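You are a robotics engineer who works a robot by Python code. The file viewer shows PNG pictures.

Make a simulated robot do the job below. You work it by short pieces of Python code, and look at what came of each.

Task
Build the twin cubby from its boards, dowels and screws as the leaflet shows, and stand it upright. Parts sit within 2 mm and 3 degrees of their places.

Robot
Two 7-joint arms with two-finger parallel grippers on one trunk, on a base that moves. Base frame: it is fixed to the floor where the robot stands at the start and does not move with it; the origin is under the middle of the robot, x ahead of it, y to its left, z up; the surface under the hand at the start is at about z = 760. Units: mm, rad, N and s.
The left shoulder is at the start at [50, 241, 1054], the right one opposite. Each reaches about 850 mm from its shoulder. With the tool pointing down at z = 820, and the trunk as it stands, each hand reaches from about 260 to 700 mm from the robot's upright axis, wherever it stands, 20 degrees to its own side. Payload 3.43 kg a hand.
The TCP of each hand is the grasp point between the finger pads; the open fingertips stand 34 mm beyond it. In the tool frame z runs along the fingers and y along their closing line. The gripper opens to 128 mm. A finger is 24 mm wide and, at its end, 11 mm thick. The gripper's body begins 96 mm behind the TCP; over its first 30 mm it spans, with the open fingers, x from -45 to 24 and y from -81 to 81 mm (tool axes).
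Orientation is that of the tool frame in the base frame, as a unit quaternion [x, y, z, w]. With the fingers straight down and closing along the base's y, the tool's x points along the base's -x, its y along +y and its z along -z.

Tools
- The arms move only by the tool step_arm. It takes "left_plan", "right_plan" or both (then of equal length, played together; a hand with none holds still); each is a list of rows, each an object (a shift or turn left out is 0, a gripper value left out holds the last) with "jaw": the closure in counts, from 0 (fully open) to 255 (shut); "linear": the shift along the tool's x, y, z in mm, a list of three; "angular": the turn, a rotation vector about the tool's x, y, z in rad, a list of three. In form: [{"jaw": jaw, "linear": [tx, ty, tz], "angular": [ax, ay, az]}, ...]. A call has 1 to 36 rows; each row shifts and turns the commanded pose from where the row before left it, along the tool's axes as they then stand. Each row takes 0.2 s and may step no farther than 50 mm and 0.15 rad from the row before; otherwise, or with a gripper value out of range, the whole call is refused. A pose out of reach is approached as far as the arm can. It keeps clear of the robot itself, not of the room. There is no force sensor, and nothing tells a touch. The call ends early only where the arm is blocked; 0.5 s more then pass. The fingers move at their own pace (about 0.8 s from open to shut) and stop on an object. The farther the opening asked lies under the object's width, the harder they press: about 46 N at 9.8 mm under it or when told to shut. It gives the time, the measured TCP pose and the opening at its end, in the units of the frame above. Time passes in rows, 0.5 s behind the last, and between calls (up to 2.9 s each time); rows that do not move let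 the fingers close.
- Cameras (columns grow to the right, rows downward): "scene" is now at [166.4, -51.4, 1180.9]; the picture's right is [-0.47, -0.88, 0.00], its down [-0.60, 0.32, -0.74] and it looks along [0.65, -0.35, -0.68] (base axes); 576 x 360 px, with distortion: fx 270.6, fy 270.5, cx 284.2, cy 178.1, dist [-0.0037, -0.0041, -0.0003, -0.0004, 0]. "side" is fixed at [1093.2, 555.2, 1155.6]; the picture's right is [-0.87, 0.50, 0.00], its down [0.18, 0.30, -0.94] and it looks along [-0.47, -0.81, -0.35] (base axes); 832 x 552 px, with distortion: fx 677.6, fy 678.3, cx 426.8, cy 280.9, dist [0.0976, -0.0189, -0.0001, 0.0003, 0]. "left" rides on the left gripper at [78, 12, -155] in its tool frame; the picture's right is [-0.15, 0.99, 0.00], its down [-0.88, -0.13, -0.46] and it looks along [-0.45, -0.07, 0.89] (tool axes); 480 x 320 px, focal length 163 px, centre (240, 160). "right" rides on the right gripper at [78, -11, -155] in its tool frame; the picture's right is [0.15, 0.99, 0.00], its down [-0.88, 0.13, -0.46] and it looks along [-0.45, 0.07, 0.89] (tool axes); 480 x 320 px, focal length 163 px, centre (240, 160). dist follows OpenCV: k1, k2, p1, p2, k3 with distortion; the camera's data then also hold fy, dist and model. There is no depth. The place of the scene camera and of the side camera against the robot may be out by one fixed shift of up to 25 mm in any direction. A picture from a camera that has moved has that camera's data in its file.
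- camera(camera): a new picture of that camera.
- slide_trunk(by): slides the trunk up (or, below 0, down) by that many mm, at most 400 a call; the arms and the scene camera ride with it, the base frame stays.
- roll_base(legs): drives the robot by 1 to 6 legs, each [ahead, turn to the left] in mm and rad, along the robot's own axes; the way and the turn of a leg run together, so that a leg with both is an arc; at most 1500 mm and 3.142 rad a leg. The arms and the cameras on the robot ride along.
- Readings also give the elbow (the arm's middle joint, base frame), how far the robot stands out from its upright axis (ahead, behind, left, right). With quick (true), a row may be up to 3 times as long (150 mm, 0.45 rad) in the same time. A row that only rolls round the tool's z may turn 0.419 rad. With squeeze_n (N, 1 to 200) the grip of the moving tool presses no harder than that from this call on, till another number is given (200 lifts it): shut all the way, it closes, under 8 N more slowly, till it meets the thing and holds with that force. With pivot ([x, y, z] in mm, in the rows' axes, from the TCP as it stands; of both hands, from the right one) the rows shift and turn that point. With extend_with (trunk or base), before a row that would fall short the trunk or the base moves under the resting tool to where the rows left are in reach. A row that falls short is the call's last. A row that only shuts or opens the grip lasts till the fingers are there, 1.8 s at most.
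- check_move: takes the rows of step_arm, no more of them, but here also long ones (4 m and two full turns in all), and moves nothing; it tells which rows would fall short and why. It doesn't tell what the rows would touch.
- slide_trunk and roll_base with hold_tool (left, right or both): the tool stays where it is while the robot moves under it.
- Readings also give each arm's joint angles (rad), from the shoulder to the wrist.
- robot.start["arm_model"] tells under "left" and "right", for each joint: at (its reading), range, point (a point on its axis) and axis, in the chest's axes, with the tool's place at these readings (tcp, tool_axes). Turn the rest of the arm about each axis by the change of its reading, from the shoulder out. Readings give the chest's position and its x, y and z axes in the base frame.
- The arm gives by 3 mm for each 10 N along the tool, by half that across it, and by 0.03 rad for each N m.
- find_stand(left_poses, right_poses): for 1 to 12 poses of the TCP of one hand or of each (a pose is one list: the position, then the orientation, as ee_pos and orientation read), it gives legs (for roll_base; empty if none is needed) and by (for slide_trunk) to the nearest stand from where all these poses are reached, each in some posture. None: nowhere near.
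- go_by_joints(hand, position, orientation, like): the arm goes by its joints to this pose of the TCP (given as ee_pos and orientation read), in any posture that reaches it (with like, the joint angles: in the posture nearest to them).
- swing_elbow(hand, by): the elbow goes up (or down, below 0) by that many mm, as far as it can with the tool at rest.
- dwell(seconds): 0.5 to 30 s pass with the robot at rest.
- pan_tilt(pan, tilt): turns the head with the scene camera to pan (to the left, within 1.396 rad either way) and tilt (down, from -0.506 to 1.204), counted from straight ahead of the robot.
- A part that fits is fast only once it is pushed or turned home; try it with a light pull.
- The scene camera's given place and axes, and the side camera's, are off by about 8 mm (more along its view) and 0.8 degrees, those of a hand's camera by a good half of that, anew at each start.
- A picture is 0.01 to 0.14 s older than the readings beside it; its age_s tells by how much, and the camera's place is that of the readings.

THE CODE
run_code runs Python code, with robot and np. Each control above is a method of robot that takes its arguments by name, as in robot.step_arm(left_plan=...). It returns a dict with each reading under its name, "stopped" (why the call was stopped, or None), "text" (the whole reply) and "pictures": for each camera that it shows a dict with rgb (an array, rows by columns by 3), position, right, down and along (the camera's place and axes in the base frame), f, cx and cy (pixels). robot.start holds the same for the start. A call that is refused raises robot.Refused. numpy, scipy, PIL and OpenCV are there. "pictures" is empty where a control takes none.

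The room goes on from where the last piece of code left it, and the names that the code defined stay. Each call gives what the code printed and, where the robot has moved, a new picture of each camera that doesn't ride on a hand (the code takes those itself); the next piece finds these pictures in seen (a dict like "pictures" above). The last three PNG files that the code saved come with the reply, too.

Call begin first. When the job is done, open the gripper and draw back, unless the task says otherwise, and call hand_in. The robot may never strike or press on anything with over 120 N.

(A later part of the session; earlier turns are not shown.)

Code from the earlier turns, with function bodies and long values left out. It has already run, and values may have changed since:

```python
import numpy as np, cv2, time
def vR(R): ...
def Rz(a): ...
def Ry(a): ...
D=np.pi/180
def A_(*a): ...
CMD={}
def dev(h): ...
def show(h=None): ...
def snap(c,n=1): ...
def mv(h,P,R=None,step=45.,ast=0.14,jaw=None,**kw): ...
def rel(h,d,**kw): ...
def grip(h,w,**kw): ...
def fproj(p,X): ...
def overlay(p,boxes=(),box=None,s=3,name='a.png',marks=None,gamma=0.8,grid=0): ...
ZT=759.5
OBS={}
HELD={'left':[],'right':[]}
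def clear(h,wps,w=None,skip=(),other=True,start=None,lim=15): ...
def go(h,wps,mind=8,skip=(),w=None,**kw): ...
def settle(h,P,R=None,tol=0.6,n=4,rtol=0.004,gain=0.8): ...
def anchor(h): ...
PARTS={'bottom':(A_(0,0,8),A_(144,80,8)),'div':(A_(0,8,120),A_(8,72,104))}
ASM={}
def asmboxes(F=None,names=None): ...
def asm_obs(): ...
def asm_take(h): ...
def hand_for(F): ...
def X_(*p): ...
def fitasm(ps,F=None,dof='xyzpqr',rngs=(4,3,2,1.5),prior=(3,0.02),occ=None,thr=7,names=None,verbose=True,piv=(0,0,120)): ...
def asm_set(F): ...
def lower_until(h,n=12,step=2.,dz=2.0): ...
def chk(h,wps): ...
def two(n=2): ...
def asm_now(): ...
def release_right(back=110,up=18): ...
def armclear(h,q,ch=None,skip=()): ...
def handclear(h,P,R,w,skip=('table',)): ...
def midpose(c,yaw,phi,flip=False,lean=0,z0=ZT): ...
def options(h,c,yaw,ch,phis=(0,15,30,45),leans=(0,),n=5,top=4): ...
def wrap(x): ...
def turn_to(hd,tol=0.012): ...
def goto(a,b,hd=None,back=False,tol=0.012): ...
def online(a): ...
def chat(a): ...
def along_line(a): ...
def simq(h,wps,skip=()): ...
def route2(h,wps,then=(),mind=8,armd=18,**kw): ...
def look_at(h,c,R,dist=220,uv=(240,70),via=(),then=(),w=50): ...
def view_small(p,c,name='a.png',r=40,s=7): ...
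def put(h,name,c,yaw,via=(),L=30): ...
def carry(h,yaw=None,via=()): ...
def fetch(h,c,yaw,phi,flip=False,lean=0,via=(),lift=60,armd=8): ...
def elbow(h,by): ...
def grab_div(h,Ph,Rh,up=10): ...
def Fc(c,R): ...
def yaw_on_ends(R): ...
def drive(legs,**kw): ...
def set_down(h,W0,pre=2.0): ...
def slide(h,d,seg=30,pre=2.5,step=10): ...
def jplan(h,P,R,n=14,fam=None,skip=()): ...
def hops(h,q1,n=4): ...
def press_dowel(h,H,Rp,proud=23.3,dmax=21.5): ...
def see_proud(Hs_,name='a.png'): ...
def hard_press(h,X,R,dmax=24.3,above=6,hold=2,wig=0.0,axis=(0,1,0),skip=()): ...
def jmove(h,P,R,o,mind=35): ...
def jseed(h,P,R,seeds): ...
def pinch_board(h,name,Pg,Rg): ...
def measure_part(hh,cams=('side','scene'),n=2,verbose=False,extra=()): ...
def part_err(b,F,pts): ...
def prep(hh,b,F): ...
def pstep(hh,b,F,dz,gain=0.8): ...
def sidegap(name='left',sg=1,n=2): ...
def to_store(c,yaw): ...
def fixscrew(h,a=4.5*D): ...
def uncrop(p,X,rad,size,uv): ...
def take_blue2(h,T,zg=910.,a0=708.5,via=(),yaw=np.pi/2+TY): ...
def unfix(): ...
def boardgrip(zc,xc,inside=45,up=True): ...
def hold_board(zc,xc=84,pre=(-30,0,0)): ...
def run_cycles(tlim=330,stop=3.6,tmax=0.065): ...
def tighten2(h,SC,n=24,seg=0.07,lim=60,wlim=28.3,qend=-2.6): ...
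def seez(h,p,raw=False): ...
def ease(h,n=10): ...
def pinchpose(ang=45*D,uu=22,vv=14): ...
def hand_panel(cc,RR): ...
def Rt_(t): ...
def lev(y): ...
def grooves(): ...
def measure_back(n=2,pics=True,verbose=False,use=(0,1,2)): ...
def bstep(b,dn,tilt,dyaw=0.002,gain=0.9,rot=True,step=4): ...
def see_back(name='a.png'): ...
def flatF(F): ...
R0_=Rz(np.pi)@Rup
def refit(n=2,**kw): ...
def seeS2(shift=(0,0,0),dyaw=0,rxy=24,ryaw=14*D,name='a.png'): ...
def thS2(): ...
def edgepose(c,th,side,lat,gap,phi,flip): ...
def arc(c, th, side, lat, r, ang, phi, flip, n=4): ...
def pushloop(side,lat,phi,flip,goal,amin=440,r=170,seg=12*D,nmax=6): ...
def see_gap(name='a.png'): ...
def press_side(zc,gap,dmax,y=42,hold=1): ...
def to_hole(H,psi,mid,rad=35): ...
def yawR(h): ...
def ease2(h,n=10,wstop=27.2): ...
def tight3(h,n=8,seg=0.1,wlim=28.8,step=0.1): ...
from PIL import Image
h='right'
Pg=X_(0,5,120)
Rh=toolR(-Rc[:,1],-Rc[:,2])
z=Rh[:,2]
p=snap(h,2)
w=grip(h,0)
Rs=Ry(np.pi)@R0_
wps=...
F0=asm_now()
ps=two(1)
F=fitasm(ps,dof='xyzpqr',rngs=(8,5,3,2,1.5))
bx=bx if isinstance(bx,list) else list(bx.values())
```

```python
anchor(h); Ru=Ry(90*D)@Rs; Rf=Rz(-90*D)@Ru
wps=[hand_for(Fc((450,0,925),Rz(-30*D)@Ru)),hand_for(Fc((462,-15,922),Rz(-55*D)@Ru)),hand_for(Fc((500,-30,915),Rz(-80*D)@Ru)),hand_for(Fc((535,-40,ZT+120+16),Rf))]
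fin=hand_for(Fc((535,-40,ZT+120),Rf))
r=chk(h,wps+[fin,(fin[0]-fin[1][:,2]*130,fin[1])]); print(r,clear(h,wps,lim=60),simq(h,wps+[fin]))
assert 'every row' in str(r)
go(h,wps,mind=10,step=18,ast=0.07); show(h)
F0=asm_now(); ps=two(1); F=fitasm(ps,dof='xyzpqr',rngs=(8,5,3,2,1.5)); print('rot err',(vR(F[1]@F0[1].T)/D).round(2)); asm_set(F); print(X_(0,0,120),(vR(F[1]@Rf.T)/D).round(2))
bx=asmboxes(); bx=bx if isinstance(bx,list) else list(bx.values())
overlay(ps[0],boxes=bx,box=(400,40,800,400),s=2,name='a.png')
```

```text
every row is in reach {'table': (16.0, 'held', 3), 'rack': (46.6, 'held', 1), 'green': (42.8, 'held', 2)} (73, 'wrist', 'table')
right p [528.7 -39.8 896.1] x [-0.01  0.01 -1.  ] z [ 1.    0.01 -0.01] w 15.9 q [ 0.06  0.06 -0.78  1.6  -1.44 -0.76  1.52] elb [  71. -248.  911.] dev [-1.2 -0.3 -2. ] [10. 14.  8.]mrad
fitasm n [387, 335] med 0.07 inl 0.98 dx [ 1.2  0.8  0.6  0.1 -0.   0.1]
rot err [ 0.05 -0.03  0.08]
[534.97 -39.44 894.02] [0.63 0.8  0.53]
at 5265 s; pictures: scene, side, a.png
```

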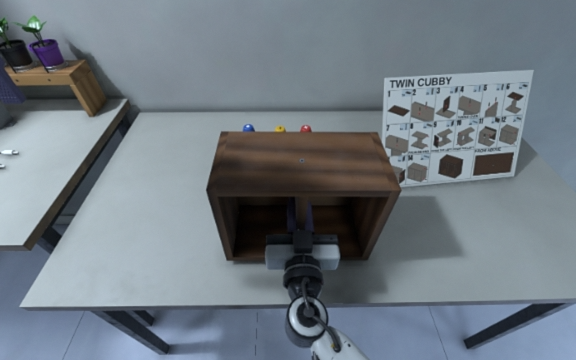

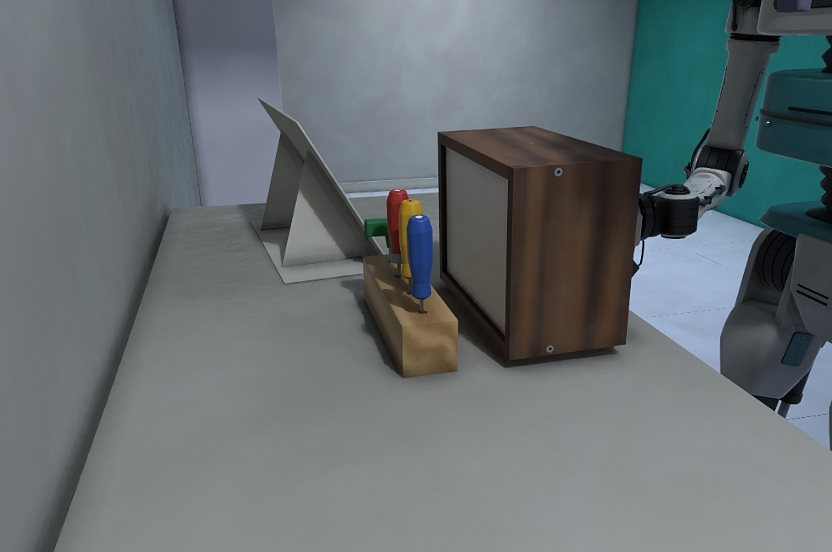

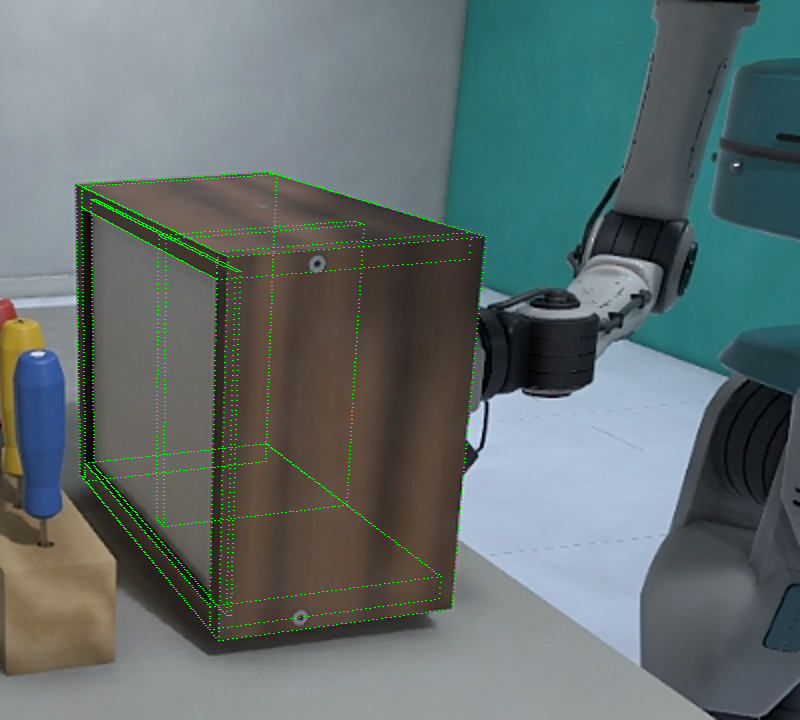

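```python
anchor(h); P,R=hand_for(Fc((535,-40,ZT+120+8),Rf)); mv(h,P,R,step=4); settle(h,P,R,tol=0.8,n=2); anchor(h)
print(X_(0,0,120),(vR(asm_now()[1]@Rf.T)/D).round(2))
dz=lower_until(h,n=12,step=1.5,dz=2.5); print('dz',dz,X_(0,0,120)); show(h)
ps=two(1); F=fitasm(ps,dof='xyzpqr'); asm_set(F); print(X_(0,0,120),(vR(F[1]@Rf.T)/D).round(2))
```

```text
[534.37 -39.44 885.73] [ 0.19 -0.17  0.43]
dz 3.099999999999909 [535.13 -39.56 882.83]
right p [528.8 -39.8 884.8] x [ 0.  0. -1.] z [1. 0. 0.] w 15.9 q [ 0.07  0.06 -0.79  1.54 -1.51 -0.78  1.61] elb [  77. -250.  908.] dev [ 0.8 -0.1  3.1] [-1. -0. -4.]mrad
fitasm n [384, 348] med 0.09 inl 0.95 dx [-0.7  0.5 -0.7  0.1  0.1  0.1]
[534.41 -39.1  882.13] [ 0.15 -0.14  0.27]
at 5269 s; pictures: scene, side
```

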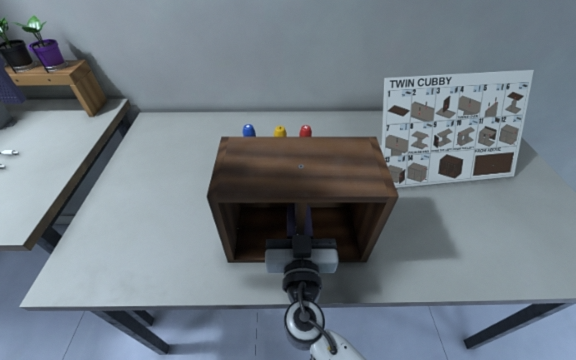

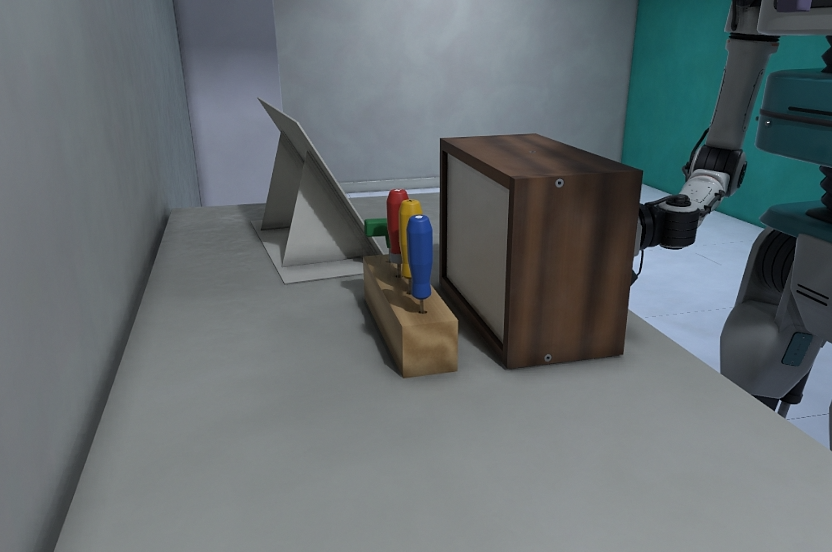

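```python
o=[]
for i in range(8):
    rel(h,(0,0,-1.5)); o.append((round(float(X_(0,0,120)[2]),1),round(float(dev(h)[0][2]),1)))
    if o[-1][1]>5.5: break
print(o); show(h)
ps=two(1); F=fitasm(ps,dof='xyzpqr'); asm_set(F); print(X_(0,0,120),(vR(F[1]@Rf.T)/D).round(2))
```

```text
[(878.4, 0.9), (877.4, 1.4), (877.2, 2.7), (877.2, 4.2), (877.2, 5.7)]
right p [529.  -39.9 879.9] x [ 0.  0. -1.] z [1.   0.01 0.  ] w 15.9 q [ 0.07  0.06 -0.8   1.53 -1.52 -0.78  1.62] elb [  79. -252.  912.] dev [ 1.  -0.1  5.7] [-3. -0. -3.]mrad
fitasm n [401, 348] med 0.08 inl 0.99 dx [ 0.  -0.6  2.1 -0.1  0.1 -0.1]
[534.65 -39.7  879.31] [ 0.02 -0.12  0.27]
at 5272 s; pictures: scene, side
```

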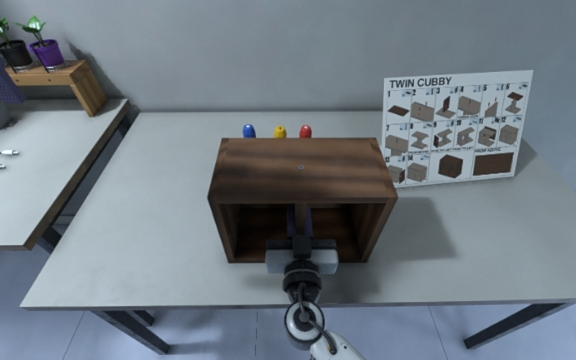

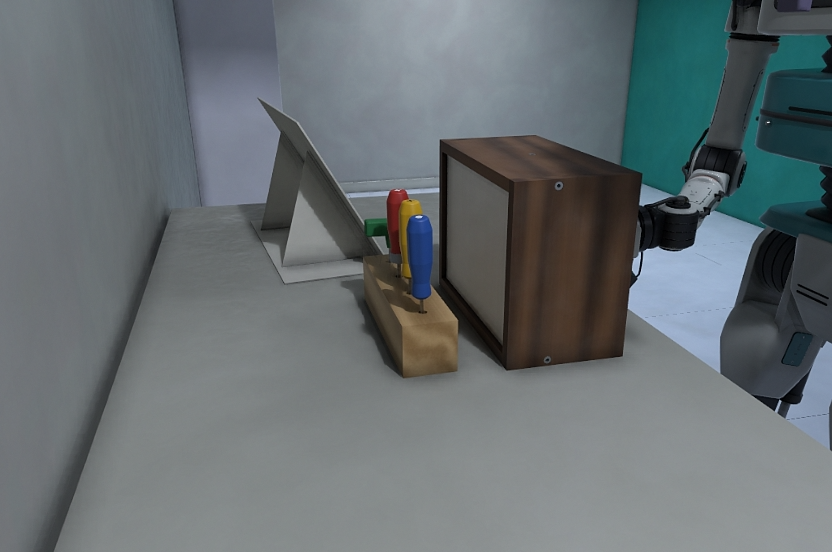

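```python
rel(h,(0,0,4.5)); ASM['rest']=True
grip(h,70); ASM['hand']=None; HELD[h]=[]; asm_obs(); anchor(h); show(h)
z=CMD[h][1][:,2]; P0=CMD[h][0].copy()
wps=[(P0-z*40+[0,0,12],None),(P0-z*125+[0,0,25],None)]
print(chk(h,[(p,CMD[h][1]) for p,_ in wps]))
go(h,wps,mind=4,step=20); anchor(h); show()
```

```text
right p [527.6 -40.8 880.3] x [ 0.02  0.   -1.  ] z [1.   0.01 0.02] w 69.5 q [ 0.08  0.07 -0.8   1.52 -1.53 -0.78  1.65] elb [  81. -250.  912.] dev [0. 0. 0.] [0. 0. 0.]mrad
every row is in reach
left p [ 438.   333.3 1202.5] x [-0.  1.  0.] z [-0.  0. -1.] w 56.8 q [ 2.44  0.92 -2.09  1.56  2.06 -1.79 -1.01] elb [ 185.  473. 1365.] dev [-0.3  0.1  0.4] [ 1.  2. -0.]mrad
right p [402.9 -39.3 904.2] x [ 0.01  0.   -1.  ] z [1.   0.   0.01] w 69.5 q [ 0.15  0.34 -1.33  1.86 -1.36 -1.33  1.59] elb [  90. -330.  926.] dev [0. 0. 0.] [0. 0. 0.]mrad
t 5276.9 base [-3.69 -3.46 -0.01] chestz 1218.9 stopped None
at 5277 s; pictures: scene, side
```

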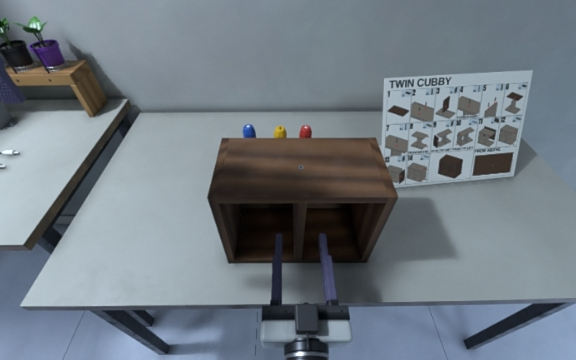

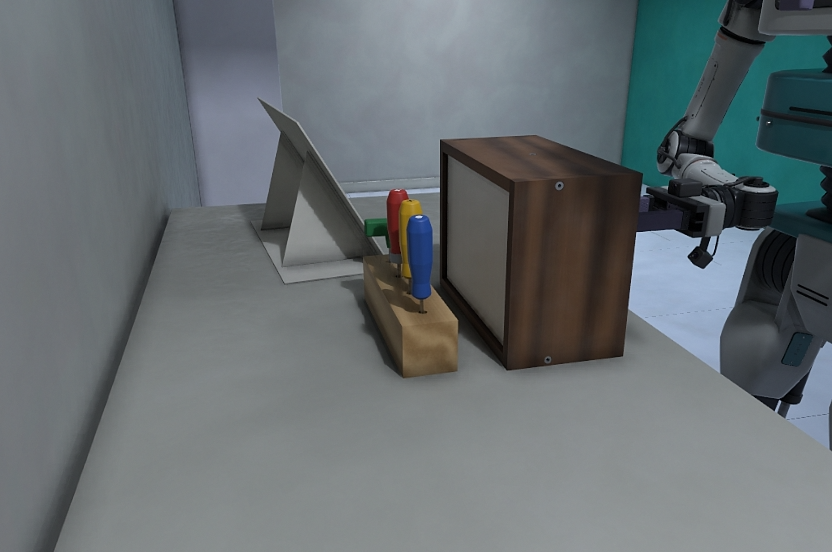

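```python
p_in=snap('right',3)
drive([[-120,0]]); anchor('left'); anchor('right')
grip('right',127); grip('left',127); show()
ps=two(3); F=fitasm(ps,dof='xyzpqr'); asm_set(F); print(X_(0,0,120),(vR(F[1]@Rf.T)/D).round(2))
bx=asmboxes(); bx=bx if isinstance(bx,list) else list(bx.values())
crop_=lambda p,b,s,g,name: Image.fromarray((255*(np.clip(p['rgb'][b[1]:b[3],b[0]:b[2]],0,255)/255.)**g).astype(np.uint8)).resize(((b[2]-b[0])*s,(b[3]-b[1])*s),Image.BICUBIC).save(name)
crop_(ps[0],(420,115,670,385),4,0.7,'a.png')
Image.fromarray((255*(p_in['rgb'][::-1,::-1]/255.)**0.55).astype(np.uint8)).resize((1200,800),Image.BICUBIC).save('b.png')
overlay(ps[1],boxes=bx,box=(200,90,400,250),s=5,name='c.png',gamma=0.6)
for nm in PARTS:
    try:
        Fp=fitasm(ps,F=F,dof='xyz',names=[nm],verbose=False); print(nm,(F[1].T@(Fp[0]-F[0])).round(1))
    except Exception as e: print(nm,e)
```

```text
base [-128.85   -6.49   -0.  ] 
left p [ 320.9  334.  1203.7] x [-0.  1.  0.] z [-0.  0. -1.] w 126.7 q [ 2.44  0.92 -2.09  1.56  2.06 -1.79 -1.01] elb [  63.  476. 1366.] dev [ 1.1 -0.7  1. ] [ 0.  0. -0.]mrad
right p [285.5 -36.3 905.7] x [ 0.01  0.   -1.  ] z [1.   0.01 0.01] w 127.1 q [ 0.16  0.34 -1.33  1.86 -1.36 -1.32  1.59] elb [ -28. -330.  924.] dev [-0.2 -0.1 -0.3] [-0.  1.  3.]mrad
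t 5281.2 base [-129.39   -6.43   -0.  ] chestz 1218.5 stopped None
fitasm n [397, 463] med 0.07 inl 1.00 dx [-0.7  0.2  0.1  0.   0.1 -0.1]
[533.95 -39.5  879.37] [ 0.03 -0.05  0.21]
bottom [-0.  -0.   0.2]
div [0.2 2.5 0. ]
top [ 0.   0.2 -0.1]
left [-0.1 -0.  -0.1]
back [0. 0. 0.]
right [0.2 0.  0.1]
at 5281 s; pictures: scene, side, a.png, b.png, c.png
```

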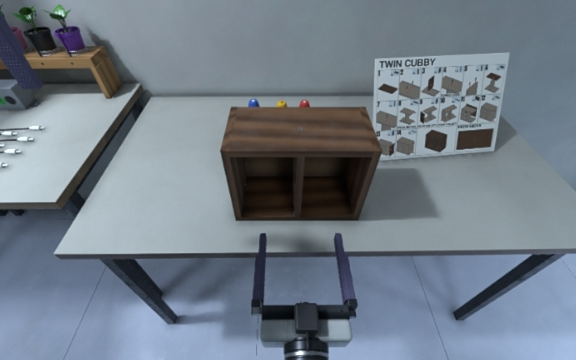

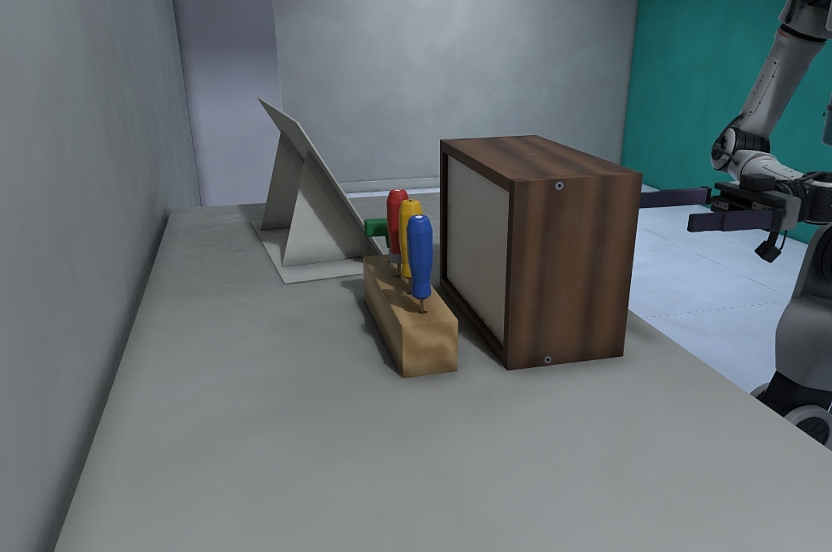

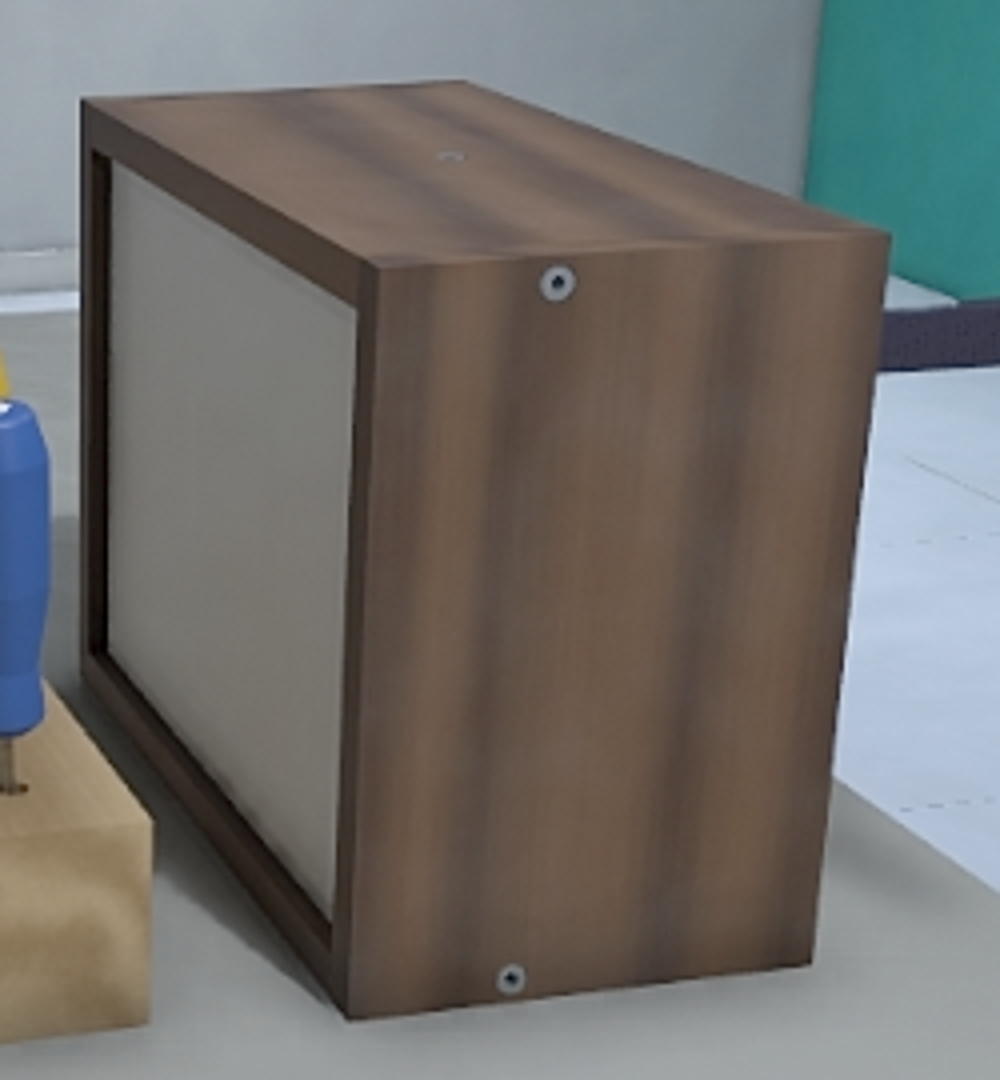

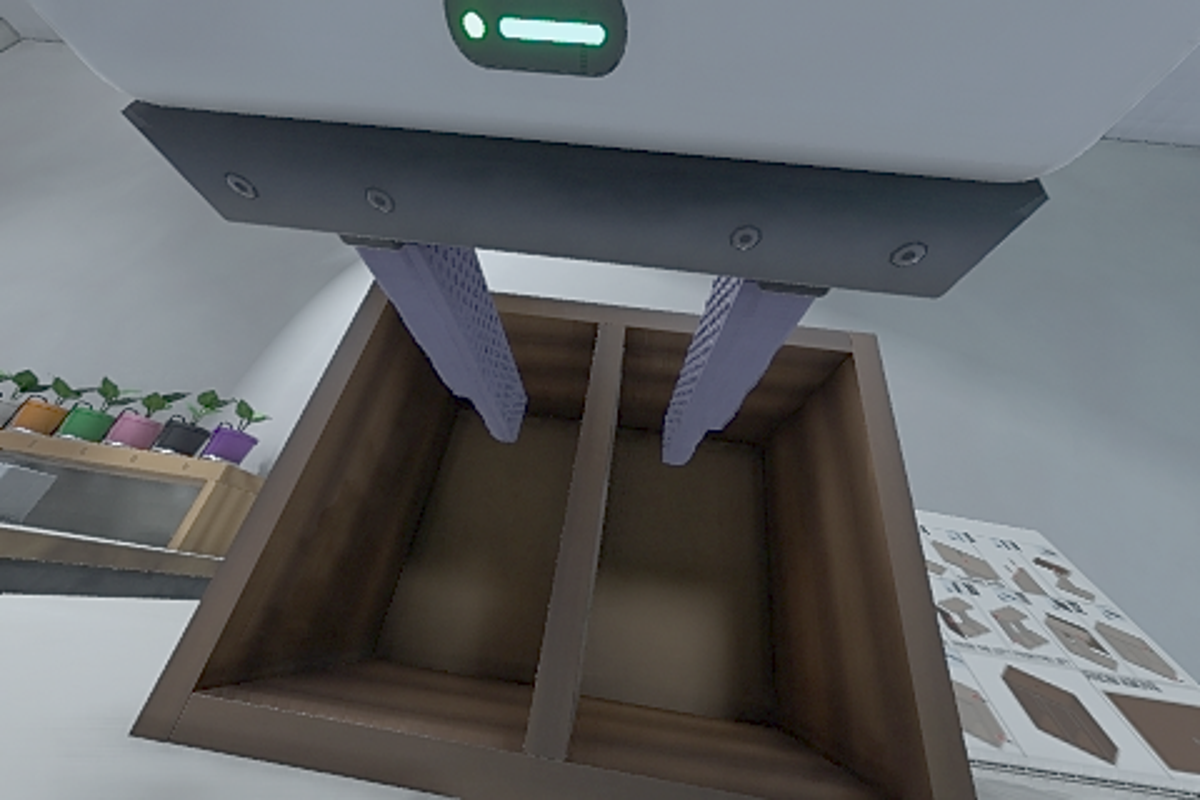

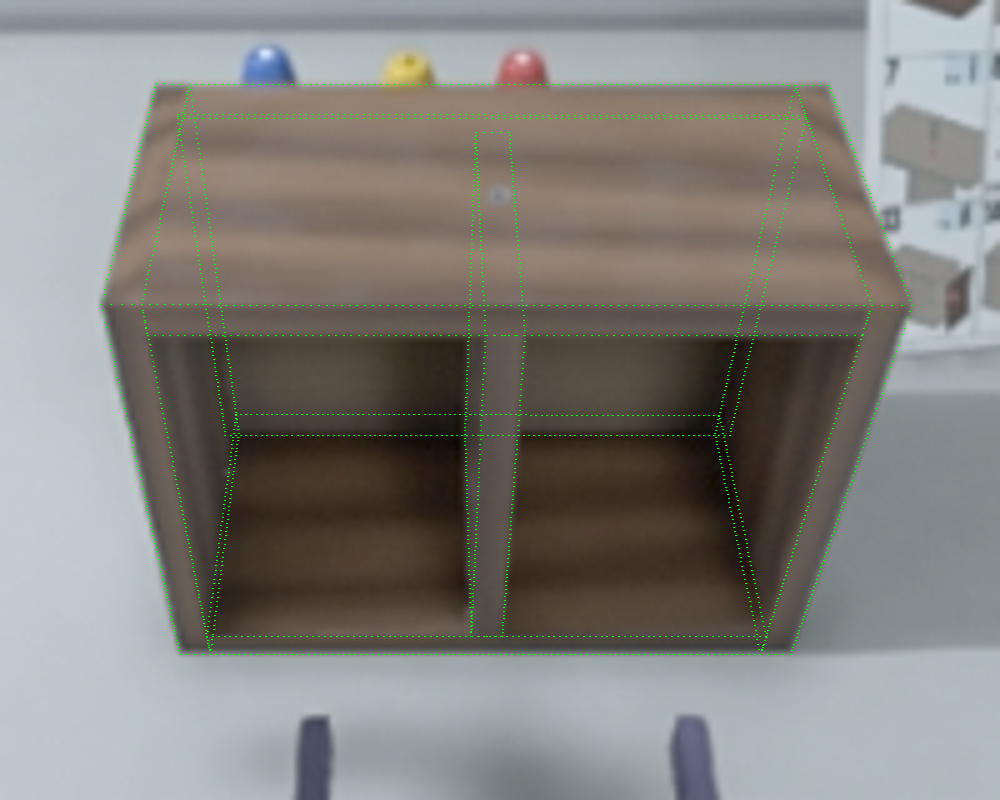

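```python
Fin=fitasm([p_in],F=F,dof='xyzpqr',names=['bottom','top','left','right'],rngs=(4,3,2,1.5))
bx=None; F_keep=ASM['F']; ASM['F']=Fin
bx=asmboxes(); bx=bx if isinstance(bx,list) else list(bx.values()); ASM['F']=F_keep
Fd=fitasm([p_in],F=Fin,dof='xyz',names=['div']); print('div',(Fin[1].T@(Fd[0]-Fin[0])).round(2))
c0,R0c=Fin
for nm,z_ in (('a.png',16),('b.png',224)):
    u=fproj(p_in,c0+R0c@A_(0,80,z_)); x0,y0=int(u[0])-30,int(u[1])-20
    im=(255*(np.clip(p_in['rgb'][max(y0,0):y0+40,x0:x0+60],0,255)/255.)**0.55).astype(np.uint8)
    I=Image.fromarray(im).resize((im.shape[1]*12,im.shape[0]*12),Image.BICUBIC)
    from PIL import ImageDraw; d_=ImageDraw.Draw(I)
    for yy,col in ((80,'lime'),(82.5,'red')):
        for xx in (-8,8):
            v=fproj(p_in,c0+R0c@A_(xx,yy,z_)); v=((v[0]-x0+0.5)*12,(v[1]-max(y0,0)+0.5)*12); d_.ellipse([v[0]-3,v[1]-3,v[0]+3,v[1]+3],fill=col)
    I.save(nm)
```

```text
fitasm n [159] med 0.08 inl 1.00 dx [ 1.1  0.2  0.5 -0.   0.2 -0.3]
fitasm n [74] med 0.10 inl 1.00 dx [-0.4  0.   0. ]
div [ 0.02  0.38 -0.  ]
at 5281 s; pictures: a.png, b.png
```

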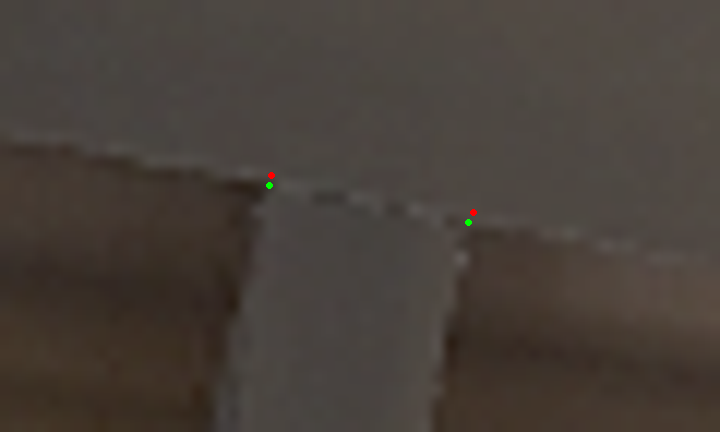

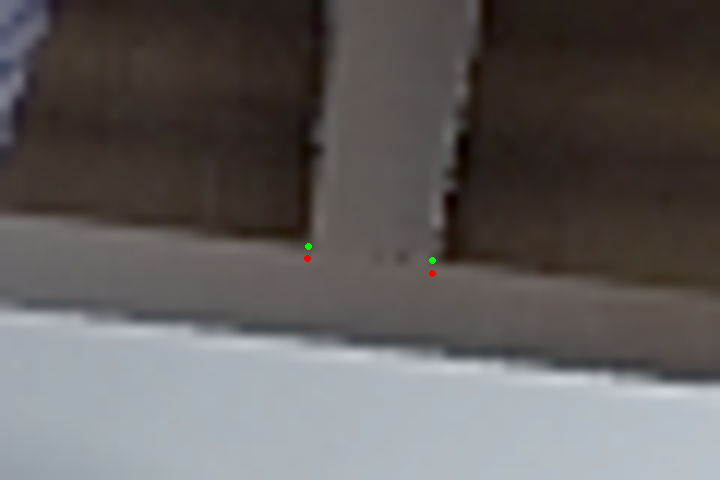

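```python
print(OBS['bench'])
ims=[]
for pan,tilt in ((1.3,0.6),(0.6,0.7),(-0.7,0.7),(-1.35,0.6)):
    robot.pan_tilt(pan=pan,tilt=tilt); ims.append(snap('scene',1)['rgb'])
robot.pan_tilt(pan=0,tilt=0.7)
Image.fromarray(np.vstack([np.hstack(ims[:2]),np.hstack(ims[2:])]).astype(np.uint8)).save('a.png')
```

```text
(array([ 800., 1000.,  745.]), array([[ 1.  , -0.01,  0.  ],
       [ 0.01,  1.  ,  0.  ],
       [ 0.  ,  0.  ,  1.  ]]), array([330., 380.,  30.]))
at 5290 s; pictures: scene, side, a.png
```

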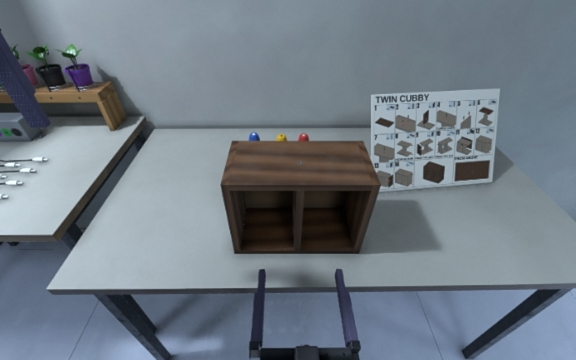

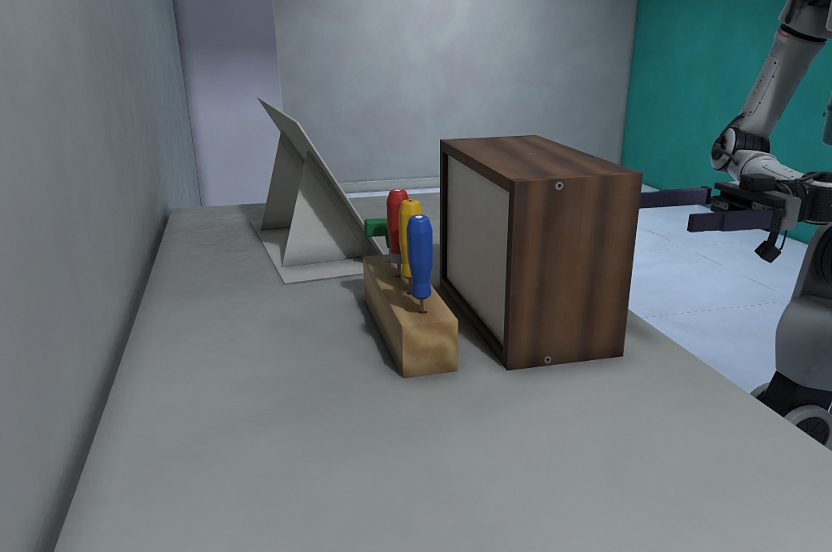

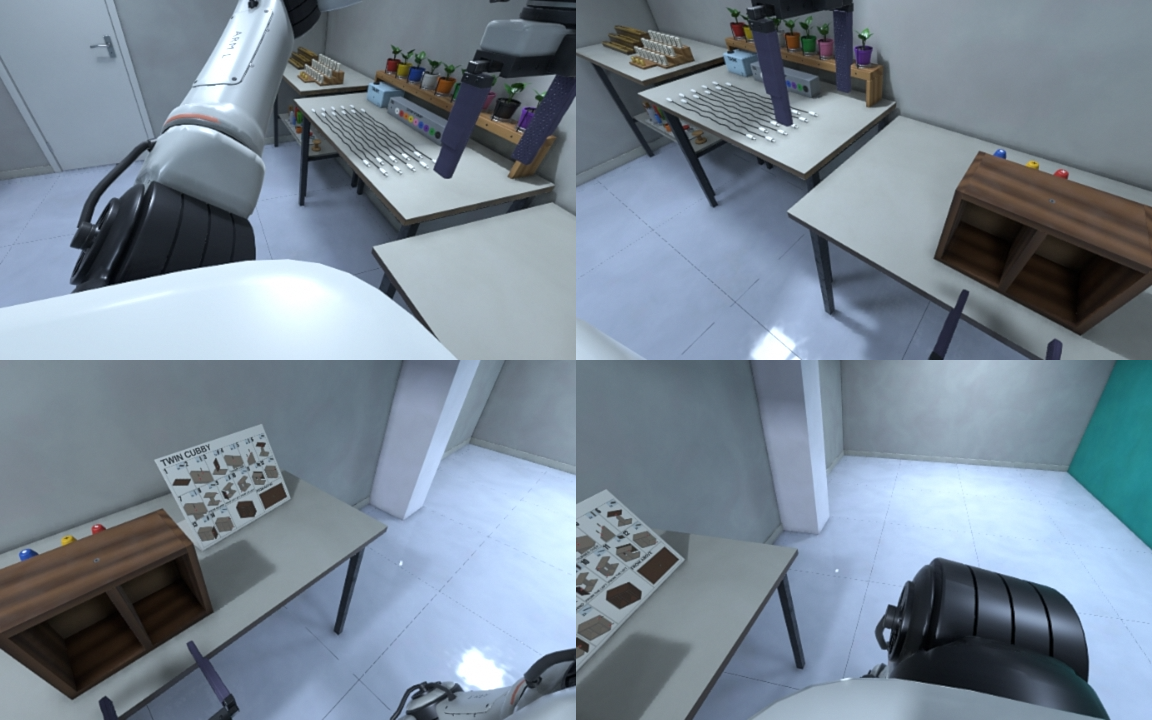

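Request:
hand_in()

```text
Handed in.
```

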